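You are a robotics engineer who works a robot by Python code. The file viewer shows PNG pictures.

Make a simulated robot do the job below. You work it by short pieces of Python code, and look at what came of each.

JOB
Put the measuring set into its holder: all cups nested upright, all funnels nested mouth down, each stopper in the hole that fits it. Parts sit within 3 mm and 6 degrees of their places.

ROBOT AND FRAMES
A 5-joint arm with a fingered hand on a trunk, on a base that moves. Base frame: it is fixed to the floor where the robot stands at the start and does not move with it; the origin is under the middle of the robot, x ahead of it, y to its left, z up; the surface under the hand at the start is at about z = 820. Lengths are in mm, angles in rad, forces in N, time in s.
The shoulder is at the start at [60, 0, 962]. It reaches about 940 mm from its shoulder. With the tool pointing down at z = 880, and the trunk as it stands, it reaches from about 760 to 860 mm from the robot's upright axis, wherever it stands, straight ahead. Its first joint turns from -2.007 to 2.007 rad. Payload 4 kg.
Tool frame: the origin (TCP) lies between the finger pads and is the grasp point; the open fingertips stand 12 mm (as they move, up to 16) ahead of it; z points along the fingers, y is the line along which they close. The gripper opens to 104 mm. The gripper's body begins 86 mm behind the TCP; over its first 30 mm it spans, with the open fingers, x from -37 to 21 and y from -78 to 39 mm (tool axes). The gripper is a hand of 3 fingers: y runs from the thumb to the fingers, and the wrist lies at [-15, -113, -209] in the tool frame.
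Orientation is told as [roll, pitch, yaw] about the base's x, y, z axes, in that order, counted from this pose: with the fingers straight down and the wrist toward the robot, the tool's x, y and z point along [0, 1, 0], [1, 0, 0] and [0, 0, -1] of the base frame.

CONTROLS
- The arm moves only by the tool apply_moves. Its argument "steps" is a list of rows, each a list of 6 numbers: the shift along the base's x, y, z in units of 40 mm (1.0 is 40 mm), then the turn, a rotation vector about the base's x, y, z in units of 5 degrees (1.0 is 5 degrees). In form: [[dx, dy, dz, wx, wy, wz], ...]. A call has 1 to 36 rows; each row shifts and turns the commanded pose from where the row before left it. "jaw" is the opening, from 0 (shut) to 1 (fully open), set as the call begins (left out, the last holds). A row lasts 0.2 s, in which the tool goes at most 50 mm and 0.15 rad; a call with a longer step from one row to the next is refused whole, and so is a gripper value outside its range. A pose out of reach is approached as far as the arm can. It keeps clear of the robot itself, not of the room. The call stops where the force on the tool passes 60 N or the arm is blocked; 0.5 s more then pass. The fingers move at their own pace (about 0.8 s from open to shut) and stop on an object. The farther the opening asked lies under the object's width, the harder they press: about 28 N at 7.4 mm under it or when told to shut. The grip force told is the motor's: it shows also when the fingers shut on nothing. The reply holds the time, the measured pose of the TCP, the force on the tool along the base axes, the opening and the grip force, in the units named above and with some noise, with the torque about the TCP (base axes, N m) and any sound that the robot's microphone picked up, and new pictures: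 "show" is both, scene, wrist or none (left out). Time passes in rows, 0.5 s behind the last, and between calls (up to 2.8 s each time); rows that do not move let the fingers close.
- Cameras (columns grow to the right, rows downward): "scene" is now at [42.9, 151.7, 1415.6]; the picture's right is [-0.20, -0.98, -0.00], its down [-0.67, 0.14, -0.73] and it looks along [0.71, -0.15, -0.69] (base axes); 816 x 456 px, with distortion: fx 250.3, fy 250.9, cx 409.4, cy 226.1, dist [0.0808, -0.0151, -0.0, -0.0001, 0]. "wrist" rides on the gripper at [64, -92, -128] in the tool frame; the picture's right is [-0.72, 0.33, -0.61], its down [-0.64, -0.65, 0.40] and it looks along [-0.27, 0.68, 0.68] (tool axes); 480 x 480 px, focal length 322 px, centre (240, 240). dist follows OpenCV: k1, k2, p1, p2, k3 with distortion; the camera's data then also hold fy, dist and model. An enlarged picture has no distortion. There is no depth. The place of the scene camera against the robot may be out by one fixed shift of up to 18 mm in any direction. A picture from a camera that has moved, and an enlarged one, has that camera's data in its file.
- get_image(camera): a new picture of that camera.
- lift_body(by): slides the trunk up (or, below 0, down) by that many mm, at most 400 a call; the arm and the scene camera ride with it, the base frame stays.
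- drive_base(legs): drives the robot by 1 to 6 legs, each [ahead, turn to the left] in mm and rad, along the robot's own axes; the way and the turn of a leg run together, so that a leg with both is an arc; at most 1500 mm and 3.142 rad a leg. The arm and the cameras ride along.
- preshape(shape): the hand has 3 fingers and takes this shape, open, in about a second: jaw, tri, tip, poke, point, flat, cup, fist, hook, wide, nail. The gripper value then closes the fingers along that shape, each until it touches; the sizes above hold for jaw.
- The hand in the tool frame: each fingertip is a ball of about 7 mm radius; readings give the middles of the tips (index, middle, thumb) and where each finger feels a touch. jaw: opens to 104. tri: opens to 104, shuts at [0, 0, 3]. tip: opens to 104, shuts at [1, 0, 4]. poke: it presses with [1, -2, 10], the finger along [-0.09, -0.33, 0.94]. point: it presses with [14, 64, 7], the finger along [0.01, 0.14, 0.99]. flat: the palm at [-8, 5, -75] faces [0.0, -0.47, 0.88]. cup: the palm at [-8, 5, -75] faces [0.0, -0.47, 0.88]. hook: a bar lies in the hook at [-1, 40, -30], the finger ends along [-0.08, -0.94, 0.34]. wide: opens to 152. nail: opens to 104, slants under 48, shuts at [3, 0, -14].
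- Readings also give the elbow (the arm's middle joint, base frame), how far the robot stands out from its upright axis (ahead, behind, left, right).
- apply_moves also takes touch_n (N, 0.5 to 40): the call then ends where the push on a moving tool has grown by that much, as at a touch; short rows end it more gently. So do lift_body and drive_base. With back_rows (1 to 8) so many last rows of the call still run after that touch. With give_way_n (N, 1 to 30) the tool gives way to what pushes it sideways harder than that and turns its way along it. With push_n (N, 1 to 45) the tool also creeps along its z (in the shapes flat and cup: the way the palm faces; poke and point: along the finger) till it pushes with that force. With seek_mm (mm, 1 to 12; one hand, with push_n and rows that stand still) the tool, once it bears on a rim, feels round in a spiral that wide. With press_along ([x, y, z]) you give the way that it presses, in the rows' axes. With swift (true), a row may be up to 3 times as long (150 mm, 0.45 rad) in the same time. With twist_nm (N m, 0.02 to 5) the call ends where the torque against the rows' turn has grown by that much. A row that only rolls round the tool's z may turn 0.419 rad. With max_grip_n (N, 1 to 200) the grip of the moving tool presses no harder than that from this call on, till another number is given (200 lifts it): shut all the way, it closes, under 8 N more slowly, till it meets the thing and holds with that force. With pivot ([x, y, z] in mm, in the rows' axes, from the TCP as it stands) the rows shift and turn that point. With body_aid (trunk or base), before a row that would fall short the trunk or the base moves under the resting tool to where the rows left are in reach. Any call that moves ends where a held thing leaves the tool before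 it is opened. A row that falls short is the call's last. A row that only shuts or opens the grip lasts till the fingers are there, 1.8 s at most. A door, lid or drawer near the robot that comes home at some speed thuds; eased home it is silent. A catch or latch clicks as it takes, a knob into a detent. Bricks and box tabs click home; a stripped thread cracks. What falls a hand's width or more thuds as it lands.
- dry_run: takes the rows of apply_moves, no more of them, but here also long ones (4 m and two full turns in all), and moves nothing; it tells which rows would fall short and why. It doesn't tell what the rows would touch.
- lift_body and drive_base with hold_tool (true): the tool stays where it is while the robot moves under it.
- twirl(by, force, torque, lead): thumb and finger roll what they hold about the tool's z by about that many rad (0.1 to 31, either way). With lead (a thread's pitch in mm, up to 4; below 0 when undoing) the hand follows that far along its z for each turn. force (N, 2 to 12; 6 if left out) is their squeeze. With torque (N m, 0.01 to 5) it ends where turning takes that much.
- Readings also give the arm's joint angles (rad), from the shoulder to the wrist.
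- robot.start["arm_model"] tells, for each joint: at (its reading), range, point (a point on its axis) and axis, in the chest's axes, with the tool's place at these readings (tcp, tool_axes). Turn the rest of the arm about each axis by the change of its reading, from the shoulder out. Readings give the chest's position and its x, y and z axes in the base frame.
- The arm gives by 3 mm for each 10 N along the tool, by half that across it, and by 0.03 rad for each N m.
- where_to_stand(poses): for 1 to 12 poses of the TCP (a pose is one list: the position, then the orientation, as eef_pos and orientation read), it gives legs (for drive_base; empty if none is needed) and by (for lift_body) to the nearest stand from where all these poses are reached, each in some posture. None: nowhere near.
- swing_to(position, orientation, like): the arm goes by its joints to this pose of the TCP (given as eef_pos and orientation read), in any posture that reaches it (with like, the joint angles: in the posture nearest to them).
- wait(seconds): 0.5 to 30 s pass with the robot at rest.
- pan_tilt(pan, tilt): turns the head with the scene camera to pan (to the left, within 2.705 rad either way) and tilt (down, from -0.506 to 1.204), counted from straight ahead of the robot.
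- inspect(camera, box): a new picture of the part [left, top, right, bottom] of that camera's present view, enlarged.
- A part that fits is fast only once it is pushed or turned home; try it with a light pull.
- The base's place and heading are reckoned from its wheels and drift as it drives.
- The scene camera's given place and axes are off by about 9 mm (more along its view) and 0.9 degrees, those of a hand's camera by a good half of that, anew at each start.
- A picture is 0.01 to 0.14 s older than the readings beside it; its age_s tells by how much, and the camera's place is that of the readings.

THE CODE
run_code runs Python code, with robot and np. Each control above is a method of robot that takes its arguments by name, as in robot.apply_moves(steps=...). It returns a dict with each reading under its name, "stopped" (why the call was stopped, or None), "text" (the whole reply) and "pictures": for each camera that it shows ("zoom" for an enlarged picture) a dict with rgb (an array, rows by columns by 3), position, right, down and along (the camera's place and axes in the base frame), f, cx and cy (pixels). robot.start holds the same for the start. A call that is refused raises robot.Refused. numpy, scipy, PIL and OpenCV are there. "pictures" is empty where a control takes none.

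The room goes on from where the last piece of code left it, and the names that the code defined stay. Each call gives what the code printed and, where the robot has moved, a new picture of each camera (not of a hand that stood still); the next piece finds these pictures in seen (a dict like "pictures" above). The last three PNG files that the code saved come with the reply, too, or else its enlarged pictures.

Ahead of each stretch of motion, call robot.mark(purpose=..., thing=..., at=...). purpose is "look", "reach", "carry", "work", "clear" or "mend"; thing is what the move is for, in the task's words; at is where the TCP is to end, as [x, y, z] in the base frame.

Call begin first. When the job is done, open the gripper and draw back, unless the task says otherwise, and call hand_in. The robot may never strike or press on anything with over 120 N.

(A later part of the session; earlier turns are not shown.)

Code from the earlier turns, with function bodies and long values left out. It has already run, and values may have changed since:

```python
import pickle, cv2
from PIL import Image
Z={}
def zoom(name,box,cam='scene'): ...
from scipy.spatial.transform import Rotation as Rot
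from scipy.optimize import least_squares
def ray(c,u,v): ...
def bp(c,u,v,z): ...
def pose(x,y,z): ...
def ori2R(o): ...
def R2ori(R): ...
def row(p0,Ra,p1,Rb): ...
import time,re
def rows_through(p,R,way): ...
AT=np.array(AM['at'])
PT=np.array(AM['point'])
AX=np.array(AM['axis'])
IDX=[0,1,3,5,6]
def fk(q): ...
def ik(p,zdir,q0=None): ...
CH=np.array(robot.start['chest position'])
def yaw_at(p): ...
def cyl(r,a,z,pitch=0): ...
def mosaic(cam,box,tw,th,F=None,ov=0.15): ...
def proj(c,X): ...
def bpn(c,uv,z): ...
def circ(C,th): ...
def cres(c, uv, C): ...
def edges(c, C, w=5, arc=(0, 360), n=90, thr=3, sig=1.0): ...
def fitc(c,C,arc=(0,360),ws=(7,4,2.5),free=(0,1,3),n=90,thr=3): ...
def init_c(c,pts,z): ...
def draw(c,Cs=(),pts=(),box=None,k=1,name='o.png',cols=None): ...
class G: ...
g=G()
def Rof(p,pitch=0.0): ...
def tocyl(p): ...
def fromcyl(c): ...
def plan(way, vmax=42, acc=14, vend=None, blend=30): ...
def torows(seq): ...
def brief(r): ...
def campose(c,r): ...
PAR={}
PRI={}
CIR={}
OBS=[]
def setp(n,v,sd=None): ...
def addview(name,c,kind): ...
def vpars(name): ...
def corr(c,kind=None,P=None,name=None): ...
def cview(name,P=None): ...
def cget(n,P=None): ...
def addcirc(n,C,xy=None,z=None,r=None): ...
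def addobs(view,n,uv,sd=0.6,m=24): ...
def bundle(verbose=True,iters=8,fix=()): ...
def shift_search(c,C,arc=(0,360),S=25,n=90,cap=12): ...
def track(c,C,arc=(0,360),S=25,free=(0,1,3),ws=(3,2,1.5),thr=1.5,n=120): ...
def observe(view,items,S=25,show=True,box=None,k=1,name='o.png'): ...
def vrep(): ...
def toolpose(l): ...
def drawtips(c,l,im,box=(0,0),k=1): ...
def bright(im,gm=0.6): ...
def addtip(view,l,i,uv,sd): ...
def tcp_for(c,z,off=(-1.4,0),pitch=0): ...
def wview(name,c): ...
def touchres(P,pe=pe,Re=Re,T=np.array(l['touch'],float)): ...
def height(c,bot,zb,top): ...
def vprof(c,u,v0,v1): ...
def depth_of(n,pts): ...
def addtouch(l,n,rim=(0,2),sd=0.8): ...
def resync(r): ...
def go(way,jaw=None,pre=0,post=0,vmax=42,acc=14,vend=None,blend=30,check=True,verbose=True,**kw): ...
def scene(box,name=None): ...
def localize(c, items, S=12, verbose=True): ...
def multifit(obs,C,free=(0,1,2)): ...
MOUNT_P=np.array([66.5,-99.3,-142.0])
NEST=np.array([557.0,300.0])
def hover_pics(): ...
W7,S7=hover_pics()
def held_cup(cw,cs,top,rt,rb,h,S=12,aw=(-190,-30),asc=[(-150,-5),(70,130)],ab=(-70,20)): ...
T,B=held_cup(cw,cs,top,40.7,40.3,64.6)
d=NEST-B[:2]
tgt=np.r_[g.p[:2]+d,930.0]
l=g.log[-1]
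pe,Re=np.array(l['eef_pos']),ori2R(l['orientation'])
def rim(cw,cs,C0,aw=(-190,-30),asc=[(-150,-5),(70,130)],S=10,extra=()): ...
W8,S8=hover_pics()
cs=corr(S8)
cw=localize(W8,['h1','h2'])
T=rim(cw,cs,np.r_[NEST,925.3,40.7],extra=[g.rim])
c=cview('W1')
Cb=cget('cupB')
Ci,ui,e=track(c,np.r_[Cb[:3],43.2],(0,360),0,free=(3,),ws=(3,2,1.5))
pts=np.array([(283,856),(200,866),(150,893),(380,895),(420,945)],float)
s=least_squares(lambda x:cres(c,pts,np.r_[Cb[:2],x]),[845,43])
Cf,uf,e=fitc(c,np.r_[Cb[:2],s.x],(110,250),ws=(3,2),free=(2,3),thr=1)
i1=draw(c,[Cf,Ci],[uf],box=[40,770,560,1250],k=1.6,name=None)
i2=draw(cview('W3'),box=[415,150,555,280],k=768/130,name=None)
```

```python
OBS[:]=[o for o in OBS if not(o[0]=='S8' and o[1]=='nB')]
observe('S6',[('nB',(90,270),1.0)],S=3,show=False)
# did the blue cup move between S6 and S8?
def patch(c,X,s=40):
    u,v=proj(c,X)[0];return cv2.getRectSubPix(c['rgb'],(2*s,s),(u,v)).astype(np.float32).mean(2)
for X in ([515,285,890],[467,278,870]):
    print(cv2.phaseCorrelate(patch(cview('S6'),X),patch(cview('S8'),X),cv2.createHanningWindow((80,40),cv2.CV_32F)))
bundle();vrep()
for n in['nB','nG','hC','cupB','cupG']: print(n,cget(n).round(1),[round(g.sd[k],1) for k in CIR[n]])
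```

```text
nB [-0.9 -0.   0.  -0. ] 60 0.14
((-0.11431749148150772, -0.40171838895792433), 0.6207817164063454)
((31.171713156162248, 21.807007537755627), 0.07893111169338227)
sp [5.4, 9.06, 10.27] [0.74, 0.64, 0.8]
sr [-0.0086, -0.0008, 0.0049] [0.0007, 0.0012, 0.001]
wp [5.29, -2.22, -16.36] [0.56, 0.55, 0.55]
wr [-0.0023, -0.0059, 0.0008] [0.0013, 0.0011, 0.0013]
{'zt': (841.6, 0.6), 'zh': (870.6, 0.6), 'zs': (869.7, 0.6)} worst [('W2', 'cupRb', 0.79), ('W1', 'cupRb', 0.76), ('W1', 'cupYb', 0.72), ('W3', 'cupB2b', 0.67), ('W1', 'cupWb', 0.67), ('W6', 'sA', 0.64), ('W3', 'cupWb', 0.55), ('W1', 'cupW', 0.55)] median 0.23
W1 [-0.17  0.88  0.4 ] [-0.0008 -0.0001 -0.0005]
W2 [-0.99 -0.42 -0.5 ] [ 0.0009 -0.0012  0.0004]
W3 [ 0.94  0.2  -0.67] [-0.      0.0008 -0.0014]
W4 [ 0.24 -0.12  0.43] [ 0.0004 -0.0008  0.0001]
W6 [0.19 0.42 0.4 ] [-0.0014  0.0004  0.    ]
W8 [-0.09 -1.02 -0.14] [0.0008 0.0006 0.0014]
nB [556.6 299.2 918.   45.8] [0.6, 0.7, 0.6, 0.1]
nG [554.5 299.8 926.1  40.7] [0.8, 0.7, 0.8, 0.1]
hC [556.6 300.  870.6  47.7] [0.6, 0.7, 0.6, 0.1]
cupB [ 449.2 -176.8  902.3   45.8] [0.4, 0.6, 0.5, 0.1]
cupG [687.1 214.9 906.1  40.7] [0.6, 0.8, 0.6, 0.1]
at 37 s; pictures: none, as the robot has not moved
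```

```python
def zc(n): z=dict(Z[n]);z['cam']='scene';return corr(z)
ex=cget('h1')[:2]-cget('h8')[:2];ex/=np.linalg.norm(ex);EY=np.r_[ex,0];EX=np.array([ex[1],-ex[0],0]);print('table axes',EX,EY)
tb=lambda X:np.array([X@EX,X@EY,X[2]]).round(1)
cs_=zc('shelf');c2=zc('shelf2');cf=zc('floor')
zT=PAR['zt']-15.7
print('table back',tb(bpn(cs_,[100,408],zT)[0]),tb(bpn(cs_,[500,408],zT)[0]),'door bottom',tb(bpn(cf,[400,227],0)[0]),'frame',tb(bpn(cf,[100,243],0)[0]),'wall/floor',tb(bpn(cf,[20,224],0)[0]))
def onwall(c,uv,d):
    X=bpn(c,uv,0)[0]-c['position'];t=(d-c['position']@EX)/(X@EX);return c['position']+t*X
for d in (990,1010,1030):
    Bk=onwall(c2,[90,61],d);Fr=bpn(c2,[252,285],Bk[2])[0];Lo=onwall(c2,[243,329],Fr@EX)
    print(d,'back',tb(Bk),'front',tb(Fr),'under',tb(Lo),'bracket',tb(onwall(c2,[346,436],d-10)))
for n in('cupY','cupR','cupW','funW','funG'): print(n,tb(cget(n)[:3]))
```

```text
table axes [ 0.97853877 -0.20606278  0.        ] [0.20606278 0.97853877 0.        ]
table back [975.6  43.7 825.9] [ 973.1 -510.5  825.9] door bottom [ 988.9 1572.9    0. ] frame [ 968.2 1887.6    0. ] wall/floor [ 993.  1994.5    0. ]
990 back [ 990.   -34.  1218.3] front [ 616.7  -33.1 1218.3] under [ 616.7  -33.2 1203. ] bracket [ 980.  -223.  1019.7]
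1010 back [1010.   -37.8 1214.5] front [ 629.1  -36.9 1214.5] under [ 629.1  -37.  1198.9] bracket [1000.  -230.7 1011.8]
1030 back [1030.   -41.6 1210.8] front [ 641.5  -40.7 1210.8] under [ 641.5  -40.8 1194.9] bracket [1020.  -238.5 1003.9]
cupY [ 626.5 -129.1  909.8]
cupR [721.1 -99.8 918.3]
cupW [725.1 -20.1 922.2]
funW [629.4 -33.5 897.3]
funG [637.   77.7 927.2]
at 37 s; pictures: none, as the robot has not moved
```

```python
def joints(q):
    R=np.eye(3);t=np.zeros(3);out={}
    for i in IDX:
        a=AX[i]/np.linalg.norm(AX[i]);out[i]=(R@PT[i]+t+CH,R@a);Ri=Rot.from_rotvec(a*(q[i]-AT[i])).as_matrix()
        t=t+R@(PT[i]-Ri@PT[i]);R=R@Ri
    return out
J=joints(g.log[-1]['joint angles']);print(J)
z=zoom('arm',[270,115,450,250]);c=zc('arm');im=bright(c['rgb'],0.7)
p6,a6=J[5];u=np.cross(a6,[0,0,1]);u/=np.linalg.norm(u)
for off,rad,col in((0,50,(255,0,0)),(0,65,(255,255,0)),(45,50,(0,255,0)),(-45,50,(0,255,255))):
    th=np.linspace(0,6.283,60);X=p6+off*a6+rad*(np.outer(np.cos(th),u)+np.outer(np.sin(th),[0,0,1]))
    cv2.polylines(im,[proj(c,X).astype(np.int32)],True,col,1,cv2.LINE_AA)
cv2.polylines(im,[proj(c,np.array([J[3][0],J[5][0],J[6][0]])).astype(np.int32)],False,(255,0,255),1,cv2.LINE_AA)
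Image.fromarray(cv2.resize(im,None,fx=1.6,fy=1.6,interpolation=cv2.INTER_CUBIC)).save('arm.png')
```

```text
{0: (array([ 59.2,  -0.5, 861.6]), array([ 0.    , -0.0001, -1.    ])), 1: (array([ 59.20990479,  -0.48862335, 961.59999886]), array([-0.49082723,  0.87125692, -0.0000505 ])), 3: (array([ 174.99284663,   64.72569097, 1276.07704665]), array([-0.49082723,  0.87125692, -0.0000505 ])), 5: (array([ 461.84243424,  226.34577879, 1139.04959941]), array([-0.49082723,  0.87125692, -0.0000505 ])), 6: (array([ 498.52657534,  246.9796584 , 1083.12888049]), array([ 0.52420157,  0.29519309, -0.79879518]))}
arm 853.3 570.9 371.5 (453, 816, 3)
at 37 s; pictures: arm.png
```

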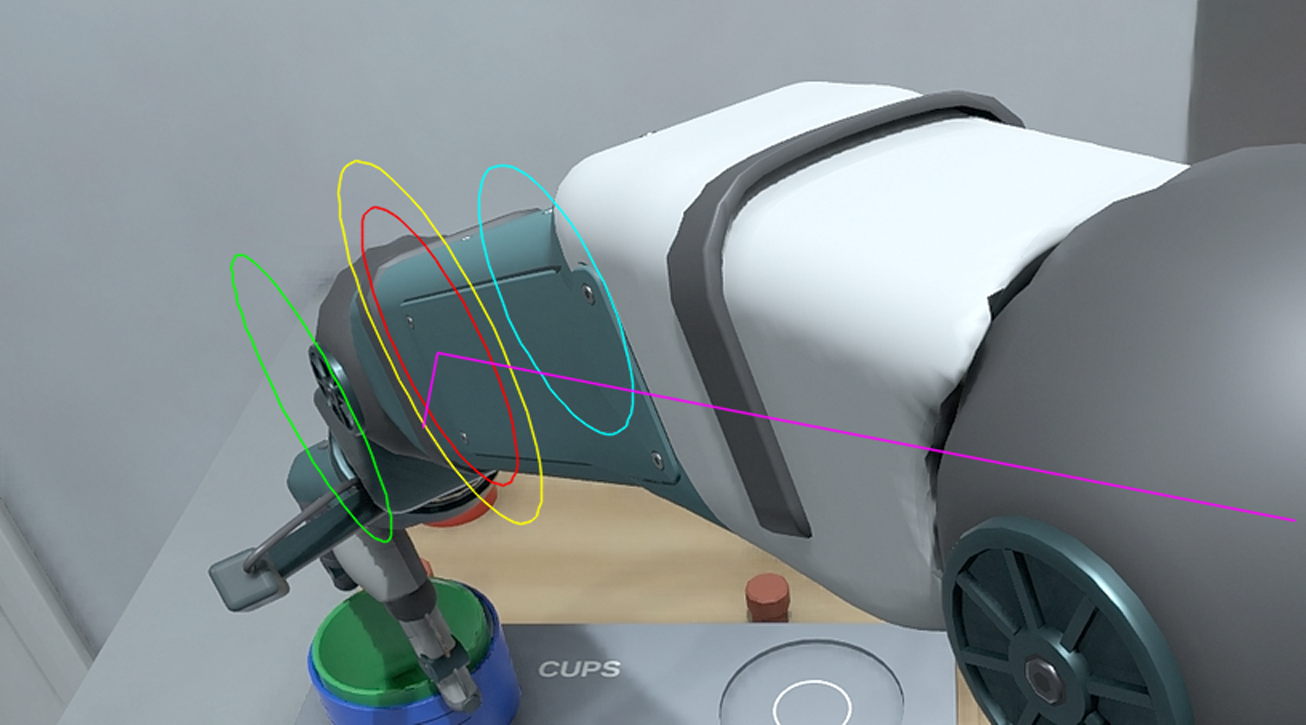

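```python
NEST=np.array([556.2,300.0])
zt=PAR['zt']
def solid(n):
    C=cget(n)
    if n[:3]=='cup': return dict(xy=C[:2],prof=[(zt,C[3]),(C[2],C[3])])
    if n[:3]=='fun': rb=cget(n+'b')[3];return dict(xy=C[:2],prof=[(zt,rb),(zt+14,rb),(C[2]-24,C[3]),(C[2],C[3])])
    return dict(xy=C[:2],prof=[(zt,C[3]),(C[2],C[3])])
cs=corr(S7);CB,uv,e=track(cs,np.r_[init_c(cs,[(463,10),(521,5),(492,22)],PAR['zs'])[:3],16.7],(-80,80),6);print('sB',CB,e)
for k,v in zip(CIR['sB'],[777,183,PAR['zs'],16.7]): PAR[k]=v;PRI[k]=PRI[k] if k=='zs' else (v,100)
WORLD={n:solid(n) for n in CIR if re.fullmatch(r'(cup|fun|s)[A-Z]',n) and n not in('cupB','cupG')}
WORLD['nest']=dict(xy=NEST,prof=[(858,46),(918,46),(918.1,41),(926,41)])
def sdist(X,S):
    X=np.atleast_2d(X);rho=np.hypot(*(X[:,:2]-S['xy']).T);pr=np.array(S['prof']);P_=np.r_[pr[:,::-1],[[0,pr[-1,0]]]]
    Q=np.c_[rho,X[:,2]];best=np.full(len(X),1e9)
    for a,b in zip(P_[:-1],P_[1:]):
        t=np.clip(((Q-a)@(b-a))/((b-a)@(b-a)+1e-9),0,1);best=np.minimum(best,np.linalg.norm(Q-a-np.outer(t,b-a),axis=1))
    ins=(X[:,2]<pr[-1,0])&(rho<np.interp(X[:,2],pr[:,0],pr[:,1]));return np.where(ins,-best,best)
def clear(way,opening=100,held=None,skip=(),**k):
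    seq=[(g.p,g.pitch)]+plan(way,**k);res={}
    def upd(n,v): res[n]=min(res.get(n,1e9),v)
    th=np.linspace(0,6.283,24)
    for (a,pa),(b,pb) in zip(seq[:-1],seq[1:]):
        for t in np.linspace(0,1,6):
            p=a+t*(b-a);R=Rof(p,pa+t*(pb-pa));w=opening/2+7
            F=np.array([[6,w,5],[-11,w,5],[0,-w,3],[6,w*.8+12,-20],[-11,w*.8+12,-20],[0,-w*.8-14,-20]])@R.T+p
            for n,S in WORLD.items():
                if n in skip: continue
                upd(n,sdist(F,S).min()-7.5)
                if held: upd('held/'+n,sdist(np.concatenate([np.c_[r_*np.cos(th),r_*np.sin(th),np.full(24,-d)] for d,r_ in held for r_ in(r_,r_*.6,r_*.2)])+p,S).min())
            for X,rad in((p+R@[-15,-113,-209],48),(p+R@[-15,-71,-153],48),(p+R@[-10,-20,-90],60)):
                x,y,z=X@EX,X@EY,X[2];upd('shelf',np.linalg.norm([max(617-x,0),max(y+33,0),max(1203-z,z-1218,0)])-rad)
    print('clearance',{n:round(v) for n,v in sorted(res.items(),key=lambda x:x[1])[:6]},'rows',len(seq)-1)
    return min(res.values())
C=cget('cupY');tgt=tcp_for(C,C[2]-1.5,(0,0))
way=[np.r_[g.p[:2],958],np.r_[tgt[:2],952],tgt]
if clear(way,96,vmax=42,acc=11,blend=22)>2:
    robot.mark(purpose='reach',thing='yellow cup',at=tgt.round().tolist())
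    r=go(way,vmax=42,acc=11,blend=22,vend=4)
    z=corr(robot.inspect(camera='wrist',box=[80,130,380,430])['pictures']['zoom'])
    draw(z,[cget('cupY'),cget('cupYb'),cget('cupR')],k=1.6);
```

```text
sB [773.50245902 181.77340093 869.74799135  16.50009987] 0.19263096659200807
clearance {'nest': 1, 'cupY': 12, 'cupW': 20, 'cupR': 22, 'funY': 23, 'funG': 35} rows 20
at 37 s; pictures: none, as the robot has not moved
```

```python
for k,v in zip(CIR['sB'],CB):
    if k!='zs': PAR[k]=v;PRI[k]=(v,100)
WORLD['sB']=solid('sB')
robot.mark(purpose='reach',thing='yellow cup',at=tgt.round().tolist())
r=go(way,vmax=42,acc=11,blend=22,vend=4)
def wz(box): return robot.inspect(camera='wrist',box=box)['pictures']['zoom']
z=corr(wz([80,130,380,430]))
draw(z,[cget('cupY'),cget('cupYb'),cget('cupR')],k=1.6);
```

```text
stopped: None {'t': 41.9, 'eef_pos': [586.0, -257.4, 909.0], 'orientation': [0.001, 0.004, -0.479], 'contact_force': [-0.2, 0.6, 0.1], 'opening': 96.1, 'finger_force': 0.0, 'fingertips': [[6.3, 55.6, 3.7], [-11.0, 56.0, 4.3], [-0.1, -58.0, 2.7]]} {}
  rows 20 cmd [ 586.4 -255.4  908.3] [ 0.     0.    -0.476] err [-0.4 -2.   0.7]
at 42 s; pictures: scene, wrist, o.png
```

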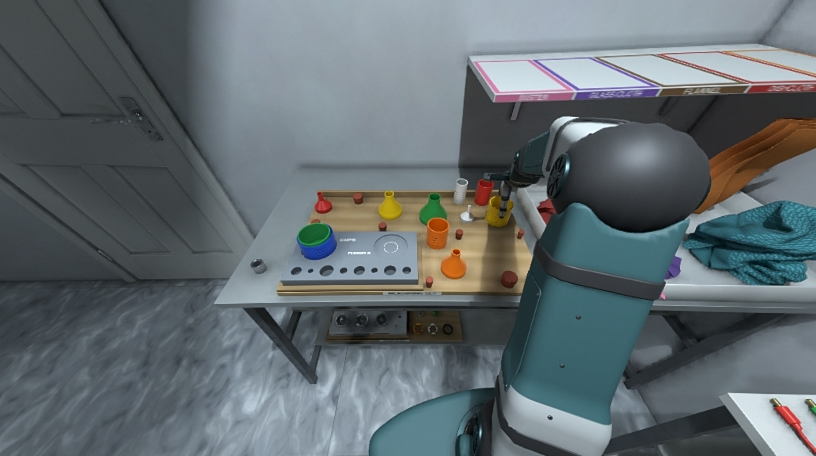

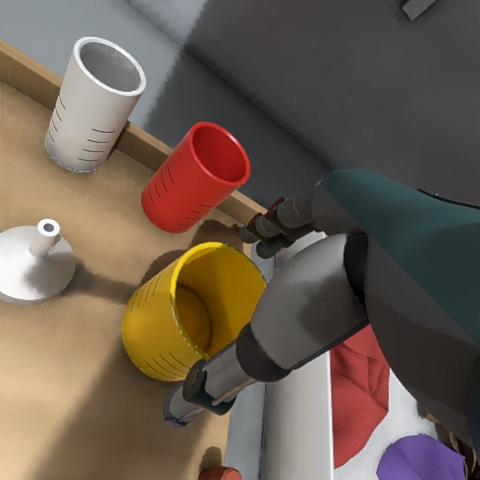

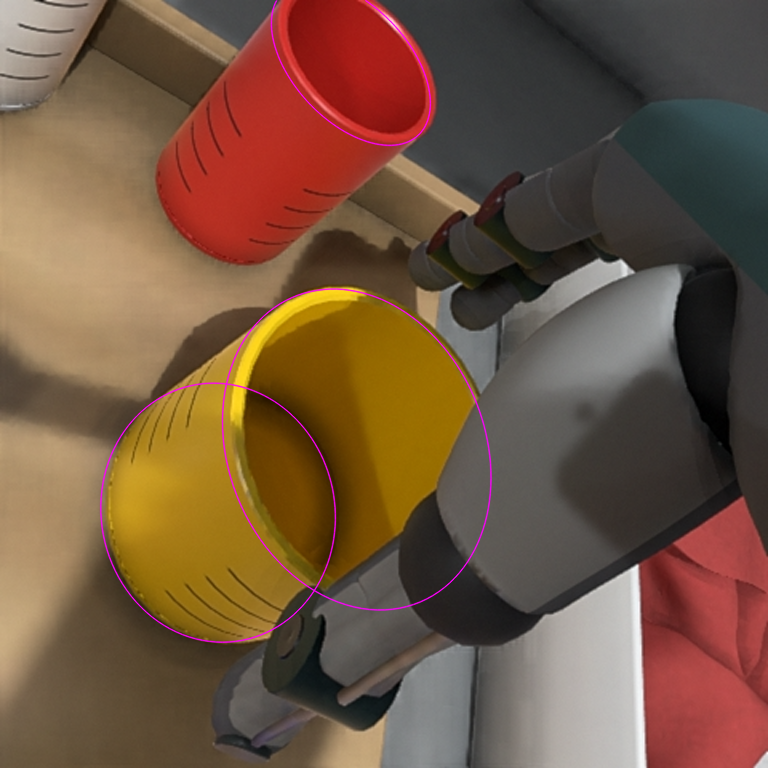

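```python
def rec(r): g.log.append({k:v for k,v in r.items() if k!='pictures'});g.last=r
def grip(adj=(0,0,0),n=12,rows=5,need=3):
    r=go([g.p+np.array(adj,float)] if np.any(adj) else [],jaw=0.0,post=rows,pre=0 if np.any(adj) else 1,max_grip_n=n,check=False)
    for i in range(2):
        if r['finger_force']>0.7*n and sum(t is not None for t in r.get('touch',[]))>=need: break
        r=robot.wait(seconds=0.5);rec(r);brief(r)
    return r
def grasp_center(r,rad):
    T=[t for t in r['touch']];f=[t for t in T[:2] if t is not None]
    yf=np.mean([t[1]-np.sqrt(max(rad**2-(t[0]+0.5)**2,1)) for t in f]);return (yf+T[2][1]+rad)/2
S9=scene([274,212,408,286]);cs=corr(S9)
print('green in nest',track(cs,cget('nG'),(90,270),4)[0].round(1))
r=grip((0.5,1.3,0))
yc=grasp_center(r,35.5);print('yc',yc)
```

```text
green in nest [554.8 300.  926.1  40.6]
stopped: None {'t': 43.5, 'eef_pos': [586.6, -254.8, 909.6], 'orientation': [0.001, 0.004, -0.479], 'contact_force': [0.1, 0.3, 0.6], 'opening': 69.6, 'finger_force': 11.9, 'fingertips': [[6.0, 42.2, 3.5], [-11.3, 40.3, 4.0], [0.2, -42.6, 2.7]]} {'mean force': [-0.14, 0.12, -0.02], 'touch': [[3.7, 35.0, 4.0], [-10.6, 34.1, 4.3], [0.5, -34.7, 3.3]]}
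  rows 6 cmd [ 586.9 -254.1  908.3] [ 0.     0.    -0.474] err [-0.3 -0.7  1.3]
yc 0.3541002533310973
at 43 s; pictures: scene, wrist, 234_zoom.png, 235_zoom.png
```

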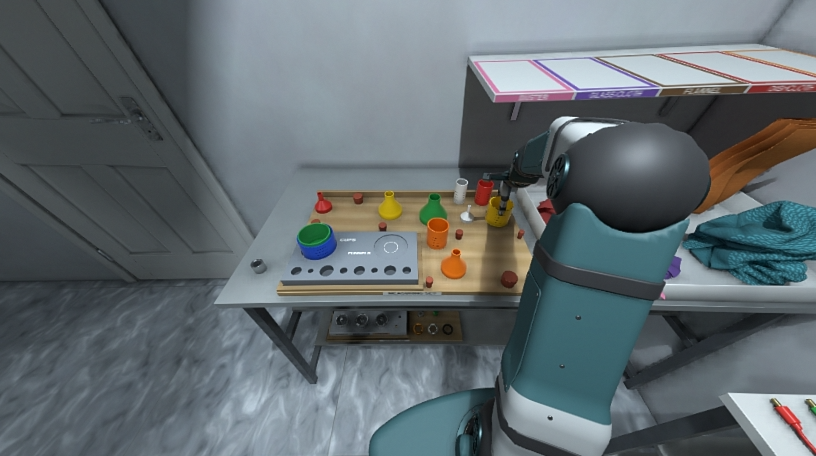

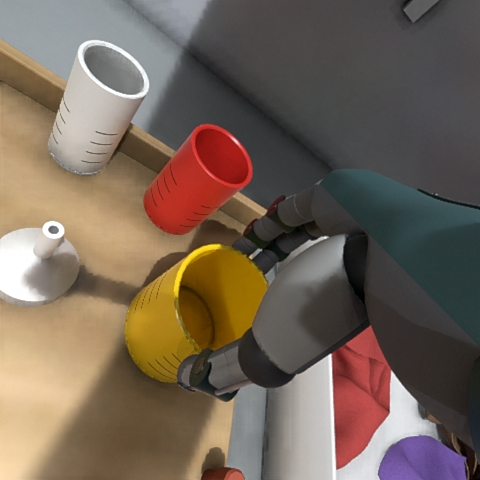

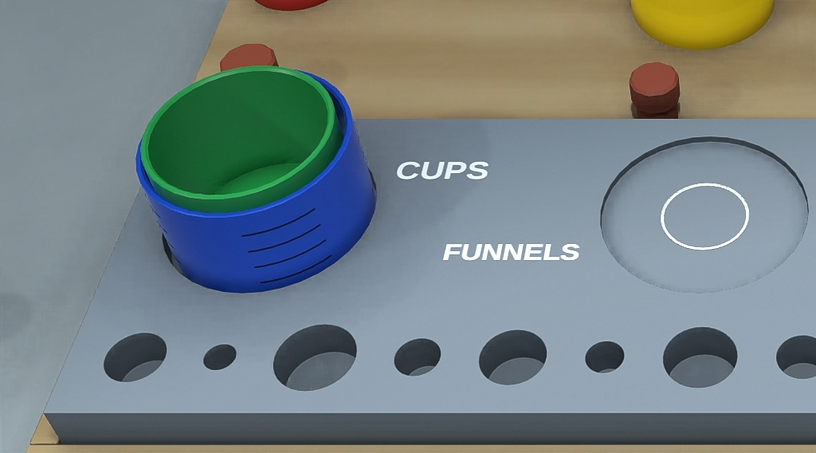

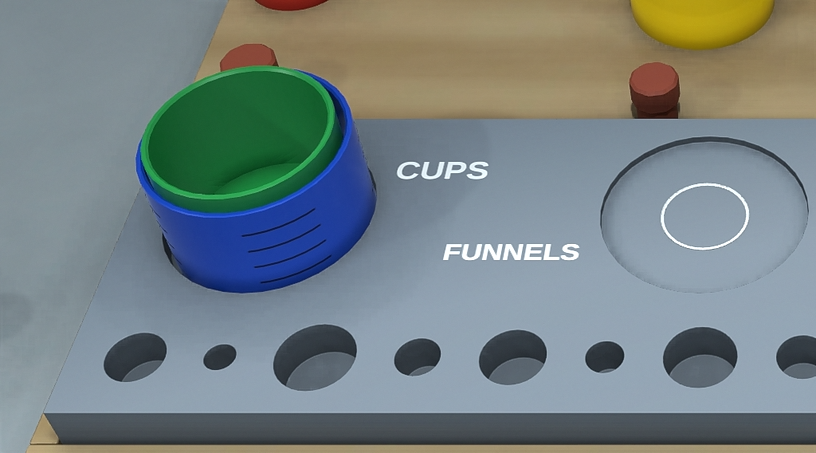

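```python
def carry_cup(name,n,rimz,yc,pre=None):
    C=cget(n);h=C[2]-zt;rt=C[3];e=np.array(g.log[-1]['eef_pos']);dz=e[2]-zt
    tgt=tcp_for(NEST,rimz+dz+7,(0,yc));zc_=max(rimz,927)+dz+14
    way=(pre or [np.r_[g.p[:2],zc_]])+[np.r_[tgt[:2],zc_,0,12],tgt]
    WORLD.pop(n,None)
    m=clear(way,2*rt,held=[(dz,rt),(dz-20,rt),(dz-40,rt)],vmax=42,acc=10,blend=45)
    if m<3: return None
    robot.mark(purpose='carry',thing=name,at=[round(tgt[0]),round(tgt[1]),round(rimz+12)])
    r=go(way,vmax=42,acc=10,blend=45,vend=4)
    W,S=hover_pics();g.cs=corr(S);g.cw=localize(W,['h1','h2','h3'],verbose=False)
    pe,Re=np.array(r['eef_pos']),ori2R(r['orientation'])
    T,B=held_cup(g.cw,g.cs,pe+Re@[0,yc,dz-h],rt,rt-0.3,h)
    print('in tool',(Re.T@(T[:3]-pe)).round(1),(Re.T@(B[:3]-pe)).round(1),'expected rim z',round(dz-h,1))
    return T,B
TB=carry_cup('yellow cup','cupY',926,yc)
```

```text
clearance {'held/nest': 7, 'held/funG': 14, 'shelf': 15, 'held/funY': 23, 'cupR': 28, 'held/cupR': 33} rows 21
stopped: None {'t': 48.1, 'eef_pos': [555.9, 298.6, 1001.9], 'orientation': [-0.001, -0.001, 0.516], 'contact_force': [-0.3, -0.3, -0.8], 'opening': 65.5, 'finger_force': 12.0, 'fingertips': [[6.4, 41.1, 4.4], [-9.8, 40.1, 4.2], [1.4, -38.6, 2.7]]} {'touch': [[4.7, 35.1, 3.9], [-10.6, 34.8, 4.2], [0.4, -34.2, 2.9]]}
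  rows 21 cmd [ 555.9  299.8 1001. ] [0.    0.    0.518] err [ 0.  -1.2  0.9]
top [ 558.3  298.4 1002.7   35.5] 0.11 each [ 558.6  298.1 1002.1   36. ] [ 559.   298.4 1002.1   35.6] 
base [557.7 298.6 934.4  35.2] 0.2 each [557.6 298.8 934.4  35.2] [558.2 298.3 934.4  35.2]
in tool [-1.4  2.  -0.8] [-0.8  1.5 67.5] expected rim z -0.2
at 48 s; pictures: scene, wrist, o.png
```

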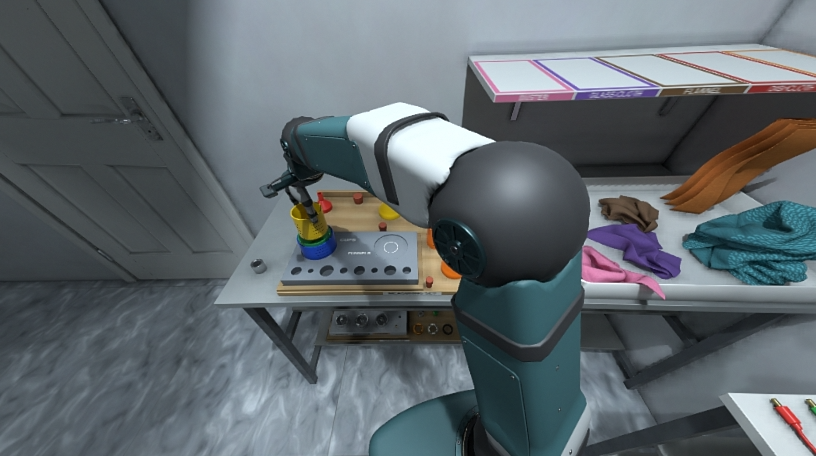

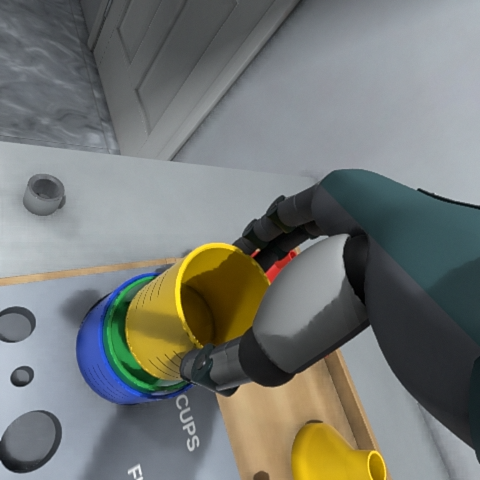

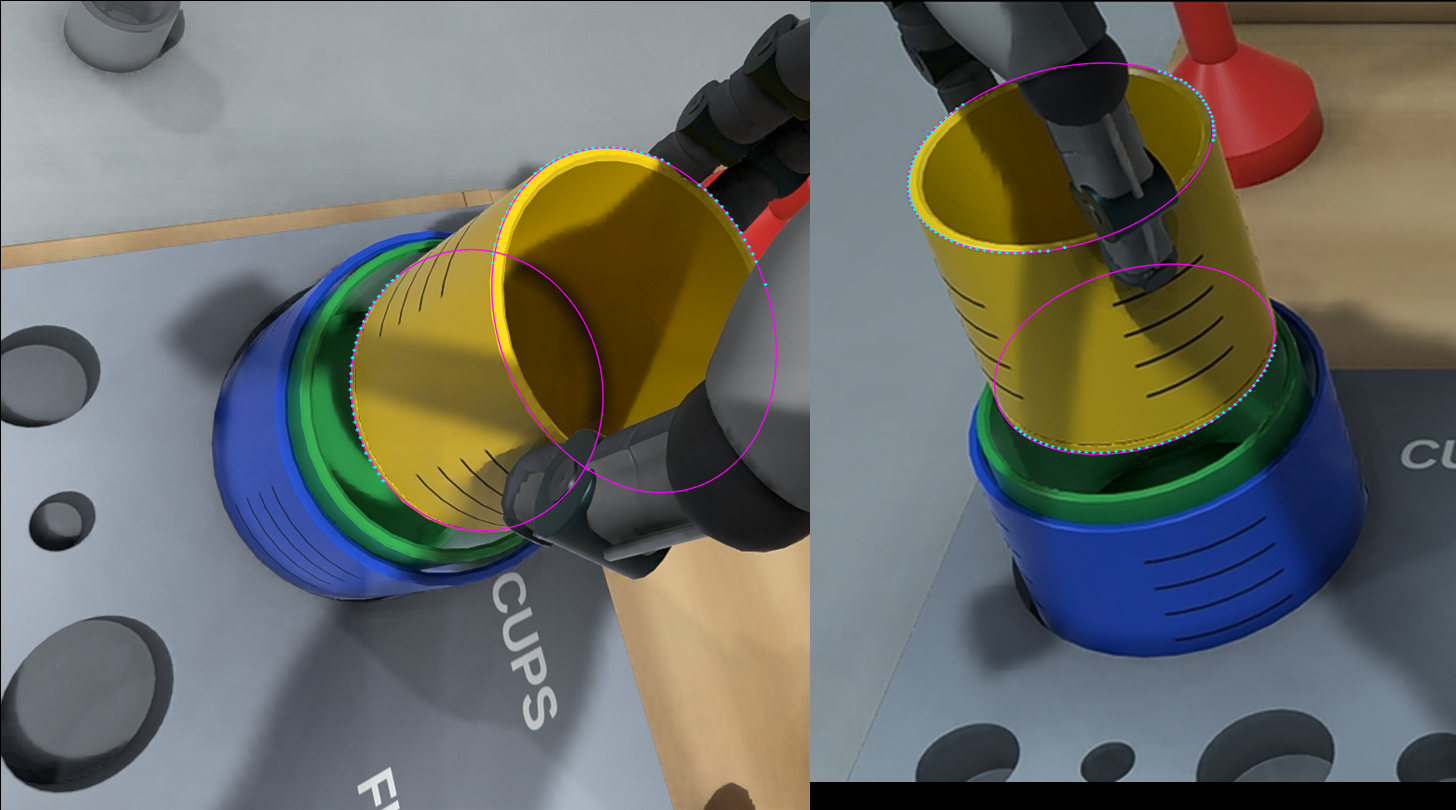

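```python
def lower_cup(name,TB,rimz,rt):
    T,B=TB;e0=np.array(g.log[-1]['eef_pos']);Re=ori2R(g.log[-1]['orientation'])
    d=NEST-(0.6*B[:2]+0.4*T[:2]);tgt=np.r_[g.p[:2]+d,rimz+11.8]
    robot.mark(purpose='carry',thing=name,at=tgt.round().tolist())
    r=go([np.r_[tgt[:2],g.p[2]-4],tgt],vmax=5,acc=5,vend=2.5,blend=2,touch_n=3.5)
    W,S=hover_pics();g.cs=corr(S);g.cw=localize(W,['h1','h2','h3'],verbose=False)
    guess=T[:3]+np.array(r['eef_pos'])-e0;print('by readings',guess.round(1))
    return rim(g.cw,g.cs,np.r_[guess,rt])
T=lower_cup('yellow cup',TB,926,35.5)
```

```text
stopped: None {'t': 51.4, 'eef_pos': [553.3, 300.6, 940.0], 'orientation': [0.001, 0.001, 0.518], 'contact_force': [-0.7, -0.6, -1.6], 'opening': 65.5, 'finger_force': 11.5, 'fingertips': [[6.4, 41.1, 4.4], [-9.8, 40.1, 4.2], [1.4, -38.6, 2.7]]} {'touch': [[4.4, 35.3, 4.2], [-10.1, 34.8, 4.4], [-0.3, -34.0, 3.4]]}
  rows 14 cmd [554.1 301.3 937.8] [0.    0.    0.521] err [-0.8 -0.7  2.2]
by readings [555.7 300.4 940.8]
rim [556.2 300.4 940.   35.5] 0.09 each [555.4 300.3 940.8  35.5] [555.3 300.  940.8  35.4]
at 51 s; pictures: scene, wrist, o.png
```

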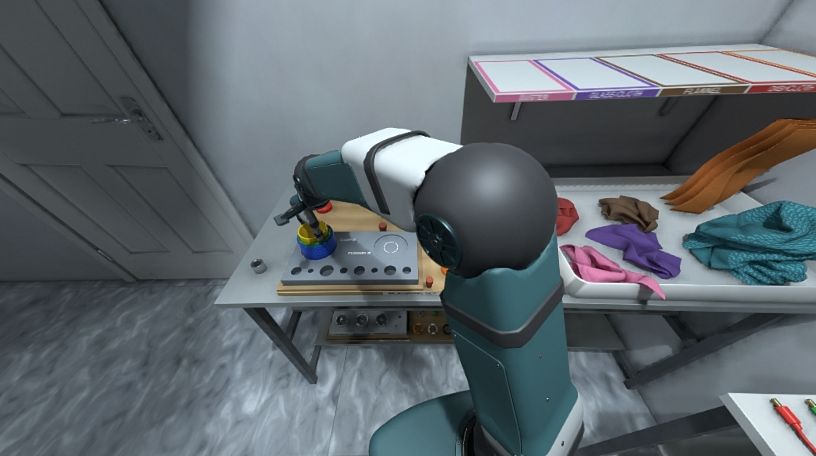

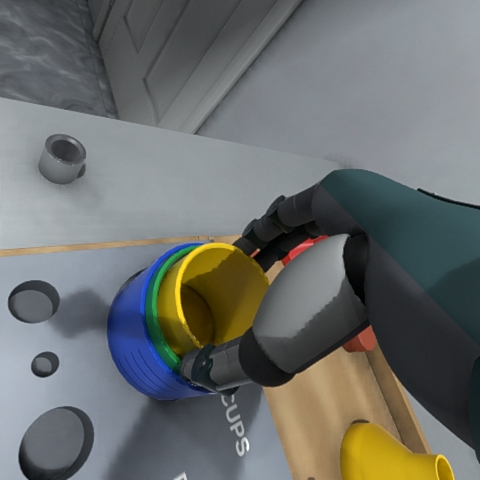

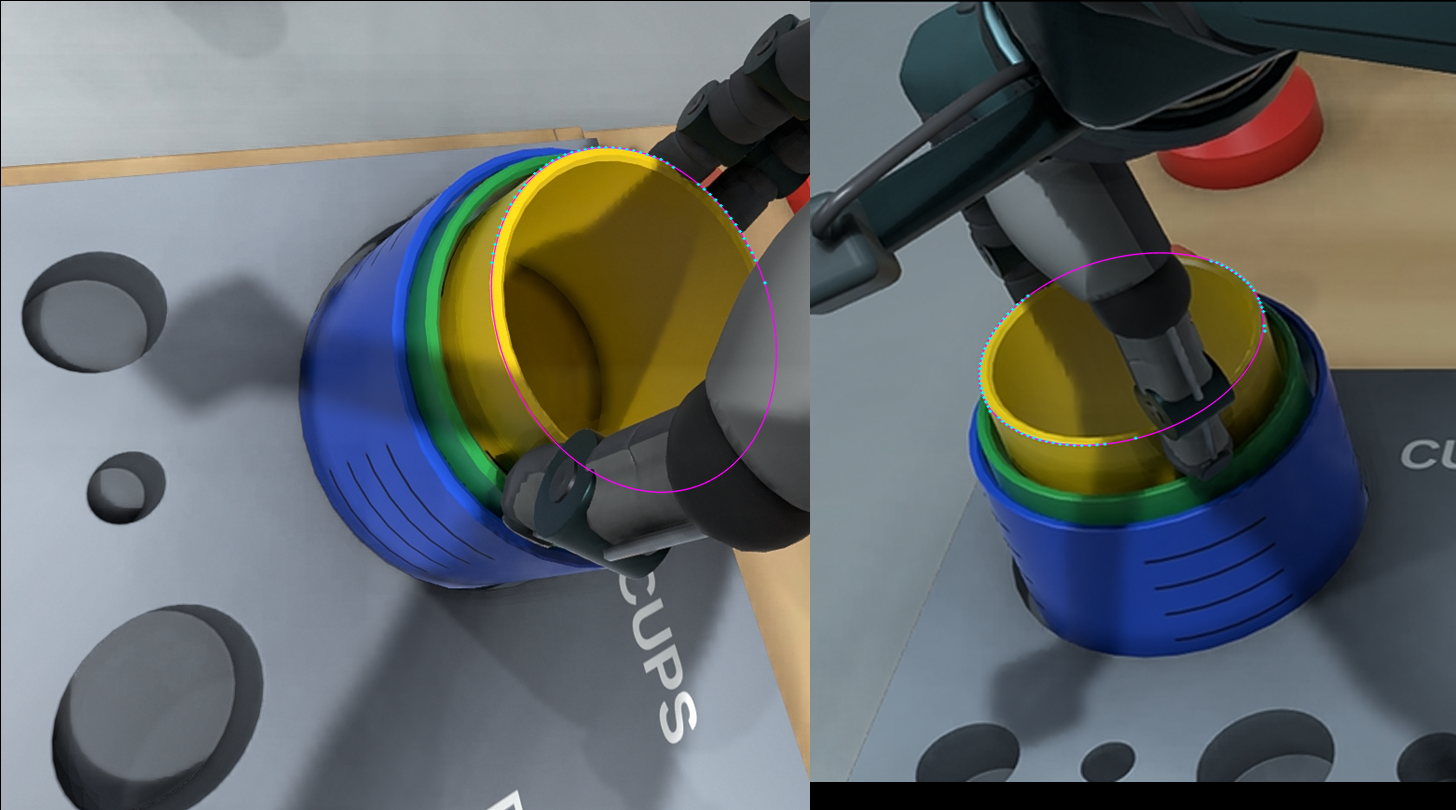

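```python
def release_cup(name,jaw,z,rt):
    robot.mark(purpose='clear',thing=name,at=g.p.round().tolist())
    r=go([],pre=1,jaw=jaw)
    W,S=hover_pics();g.cs=corr(S);g.cw=localize(W,['h1','h2','h3'],verbose=False)
    return rim(g.cw,g.cs,np.r_[NEST,z,rt],S=14)
nY=release_cup('yellow cup',0.82,932.7,35.5)
```

```text
stopped: None {'t': 52.5, 'eef_pos': [553.3, 300.3, 940.1], 'orientation': [-0.001, -0.001, 0.518], 'contact_force': [0.1, 0.2, -0.3], 'opening': 88.3, 'finger_force': 0.0, 'fingertips': [[5.9, 49.8, 3.4], [-9.9, 49.6, 4.1], [-0.2, -51.1, 2.8]]} {'mean force': [-0.13, 0.09, -0.7]}
  rows 1 cmd [554.1 301.3 937.8] [0.    0.    0.521] err [-0.8 -1.   2.3]
rim [555.4 299.3 933.6  35.5] 0.08 each [556.  299.2 932.7  35.9] [556.4 299.5 932.7  35.6]
at 53 s; pictures: scene, wrist, o.png
```

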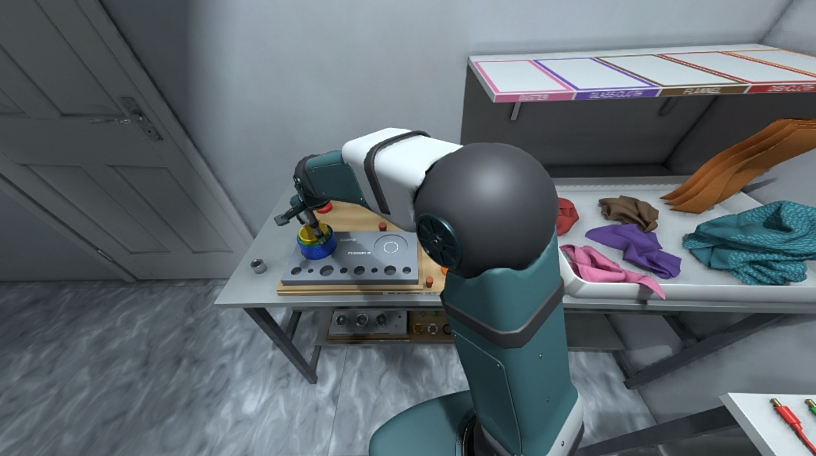

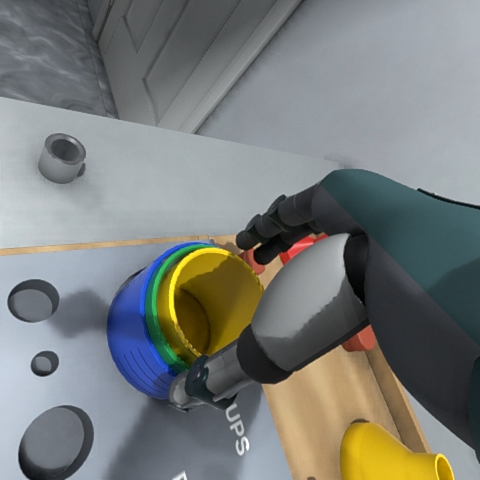

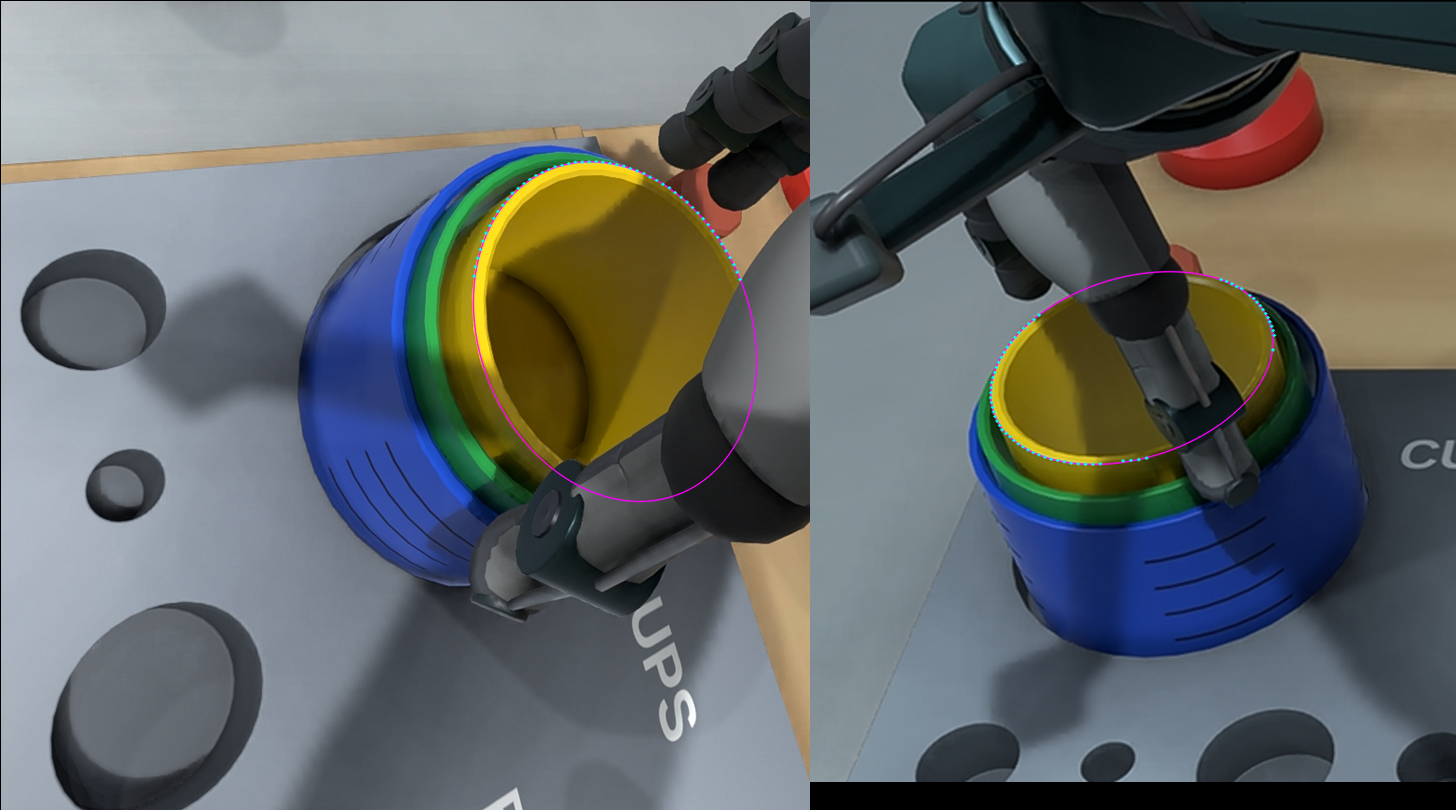

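```python
NEST=np.array([557.0,300.4])
WORLD['nest']['prof']+=[(926.1,35.5),(933.5,35.5)]
def check_grasp(n,arc=(-190,-20),box=[90,150,350,410],extra=()):
    z=corr(wz(box));C,uv,e=track(z,cget(n),arc,10,free=(0,1));draw(z,[cget(n),*[cget(k) for k in extra]],[uv],k=1.6)
    l=g.log[-1];pe,Re=np.array(l['eef_pos']),ori2R(l['orientation'])
    cam=pe+Re@MOUNT_P
    print('seen',C.round(1),'map',cget(n).round(1),'in tool by map',(Re.T@(cget(n)[:3]-pe)).round(1),'by camera',(Re.T@(C[:3]-z['position'])+MOUNT_P).round(1))
    return C
C=cget('cupO');tgt=tcp_for(C,C[2]-1.8,(-1.2,0))
way=[np.r_[g.p[:2],964],np.r_[tgt[:2],956],tgt]
clear(way,86,vmax=42,acc=11,blend=22)
robot.mark(purpose='reach',thing='orange cup',at=tgt.round().tolist())
r=go(way,vmax=42,acc=11,blend=22,vend=4)
check_grasp('cupO');
```

```text
clearance {'nest': 3, 'cupO': 12, 'funG': 33, 'funO': 39, 'sD': 65, 'funY': 66} rows 14
stopped: None {'t': 55.7, 'eef_pos': [528.0, -35.6, 915.1], 'orientation': [-0.002, -0.003, -0.101], 'contact_force': [0.0, -0.4, 0.6], 'opening': 88.3, 'finger_force': 0.1, 'fingertips': [[5.9, 49.8, 3.4], [-9.9, 49.6, 4.1], [-0.2, -51.1, 2.8]]} {}
  rows 14 cmd [528.4 -34.1 913.5] [ 0.     0.    -0.104] err [-0.4 -1.5  1.6]
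seen [528.4 -35.8 915.3  30.2] map [528.3 -35.3 915.3  30.2] in tool by map [ 0.3  0.3 -0.2] by camera [ 0.1  1.1 -1. ]
at 56 s; pictures: scene, wrist, o.png
```

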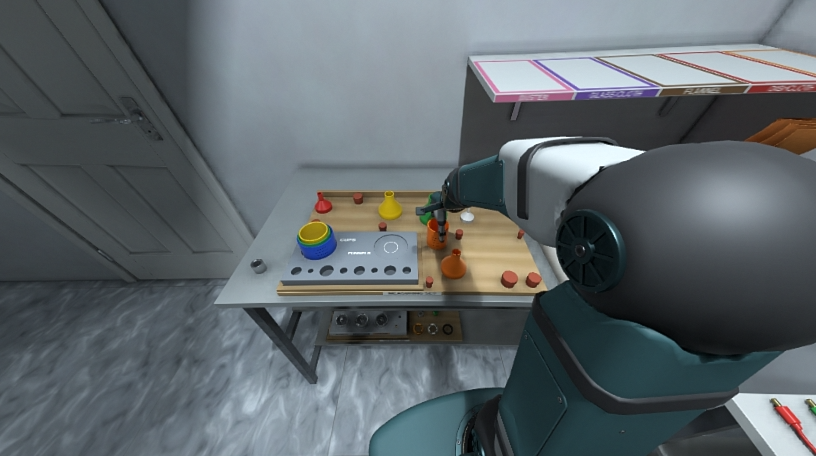

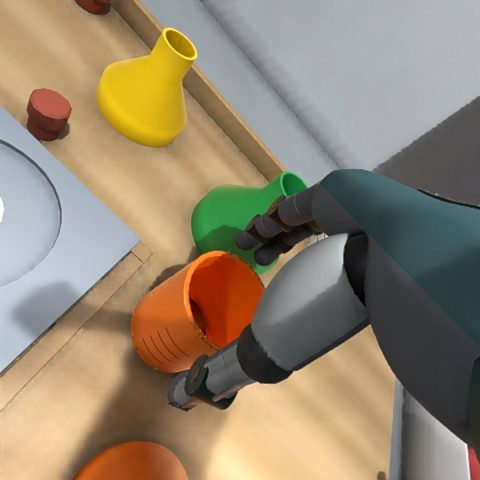

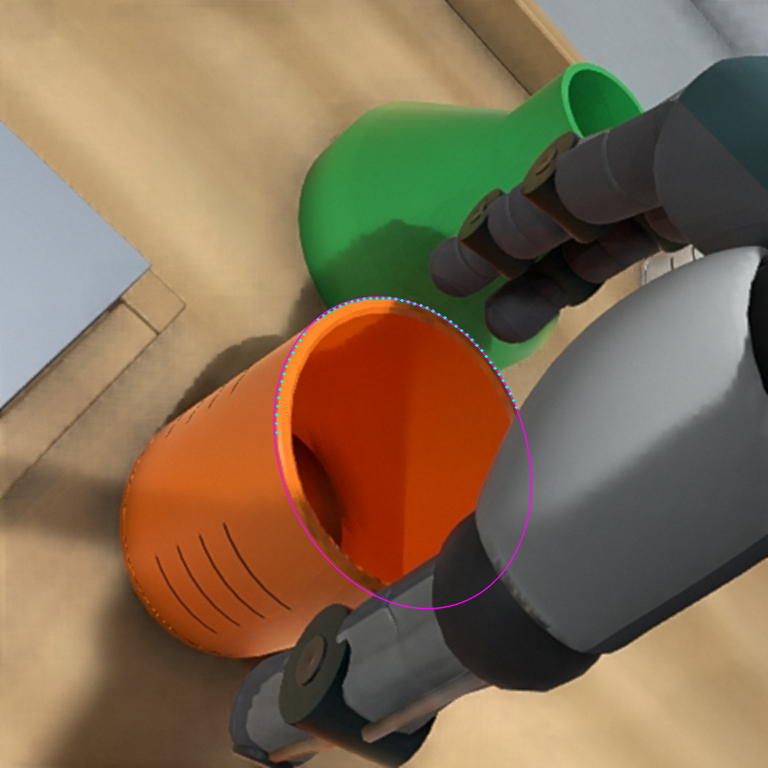

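```python
W10=mosaic('wrist',[0,0,320,320],150,150,F=900);wview('W10',W10)
observe('W10',['funY',('funYb',(-70,70)),'sC',('funGb',(-80,-15)),('cupO',(-190,-20))],S=8,name='o2.png')
bundle(verbose=False);vrep()
for n in['funY','funG','sC','hF','cupO','hC']: print(n,cget(n).round(1))
r=grip((0,0,0));yc=grasp_center(r,30.2);print('yc',yc)
if sum(t is not None for t in r['touch'])==3: TB=carry_cup('orange cup','cupO',933.4,yc)
```

```text
funY [-0.6 -0.7  0.  -0. ] 120 0.08
  funYb [-0.4 -0.7  0.  -0.3] 46 0.09
  sC [-0.2 -0.9  0.  -0. ] 114 0.5
  funGb [ 0.1 -0.9  0.   0.3] 21 0.1
  cupO [ 0.2 -0.4  0.  -0.2] 52 0.19
W1 [-0.11  0.92  0.52] [-0.0007  0.     -0.0005]
W2 [-0.94 -0.37 -0.37] [ 0.001  -0.0011  0.0003]
W3 [ 0.99  0.25 -0.54] [-0.      0.0008 -0.0015]
W4 [ 0.27 -0.05  0.52] [ 0.0004 -0.0008 -0.0001]
W6 [0.21 0.46 0.45] [-0.0014  0.0005  0.0001]
W8 [-0.08 -0.96 -0.06] [0.0008 0.0006 0.0013]
W10 [-0.23 -0.29 -0.61] [-0.0002 -0.0004  0.0004]
funY [695.4  79.7 919.7  15. ]
funG [639.5 -55.2 927.2  18.4]
sC [608.5 116.1 869.8  12.2]
hF [515.2 104.5 870.6  47.8]
cupO [528.6 -35.3 915.   30.2]
hC [556.5 300.  870.6  47.7]
stopped: None {'t': 58.6, 'eef_pos': [528.2, -35.6, 915.3], 'orientation': [-0.002, -0.003, -0.101], 'contact_force': [0.0, 0.3, -0.3], 'opening': 53.6, 'finger_force': 12.1, 'fingertips': [[6.1, 29.3, 4.4], [-11.6, 29.0, 4.3], [0.3, -38.7, 3.1]]} {'mean force': [-0.02, 0.18, -0.01], 'touch': [[5.4, 26.2, 3.7], [-8.6, 25.4, 3.8], [0.1, -34.2, 2.9]]}
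  rows 6 cmd [528.4 -34.1 913.5] [ 0.     0.    -0.104] err [-0.2 -1.5  1.8]
yc -3.7778847167893144
clearance {'held/nest': 7, 'held/sD': 32, 'held/funG': 37, 'held/funO': 40, 'funG': 45, 'funO': 49} rows 15
stopped: None {'t': 62.1, 'eef_pos': [561.1, 300.1, 1016.2], 'orientation': [0.0, 0.003, 0.515], 'contact_force': [-0.1, 0.5, -0.6], 'opening': 51.3, 'finger_force': 11.8, 'fingertips': [[6.2, 29.7, 4.0], [-11.0, 29.6, 4.2], [-0.1, -39.9, 2.8]]} {'touch': [[6.2, 25.1, 3.0], [-9.1, 25.1, 4.1], [-0.6, -34.2, 3.0]]}
  rows 15 cmd [ 560.3  302.3 1014.1] [0.    0.    0.518] err [ 0.8 -2.2  2.1]
top [ 556.8  298.1 1015.6   30.2] 0.16 each [ 556.4  298.8 1015.9   29.6] [ 556.6  298.1 1015.9   29.9] 
base [555.9 299.2 942.1  29.9] 0.49 each [555.5 299.  942.1  29.9] [557.2 298.4 942.1  29.9]
in tool [ 0.4 -4.7  0.6] [ 1.8 -4.7 74.1] expected rim z 0.3
at 62 s; pictures: scene, wrist, o2.png, o.png
```

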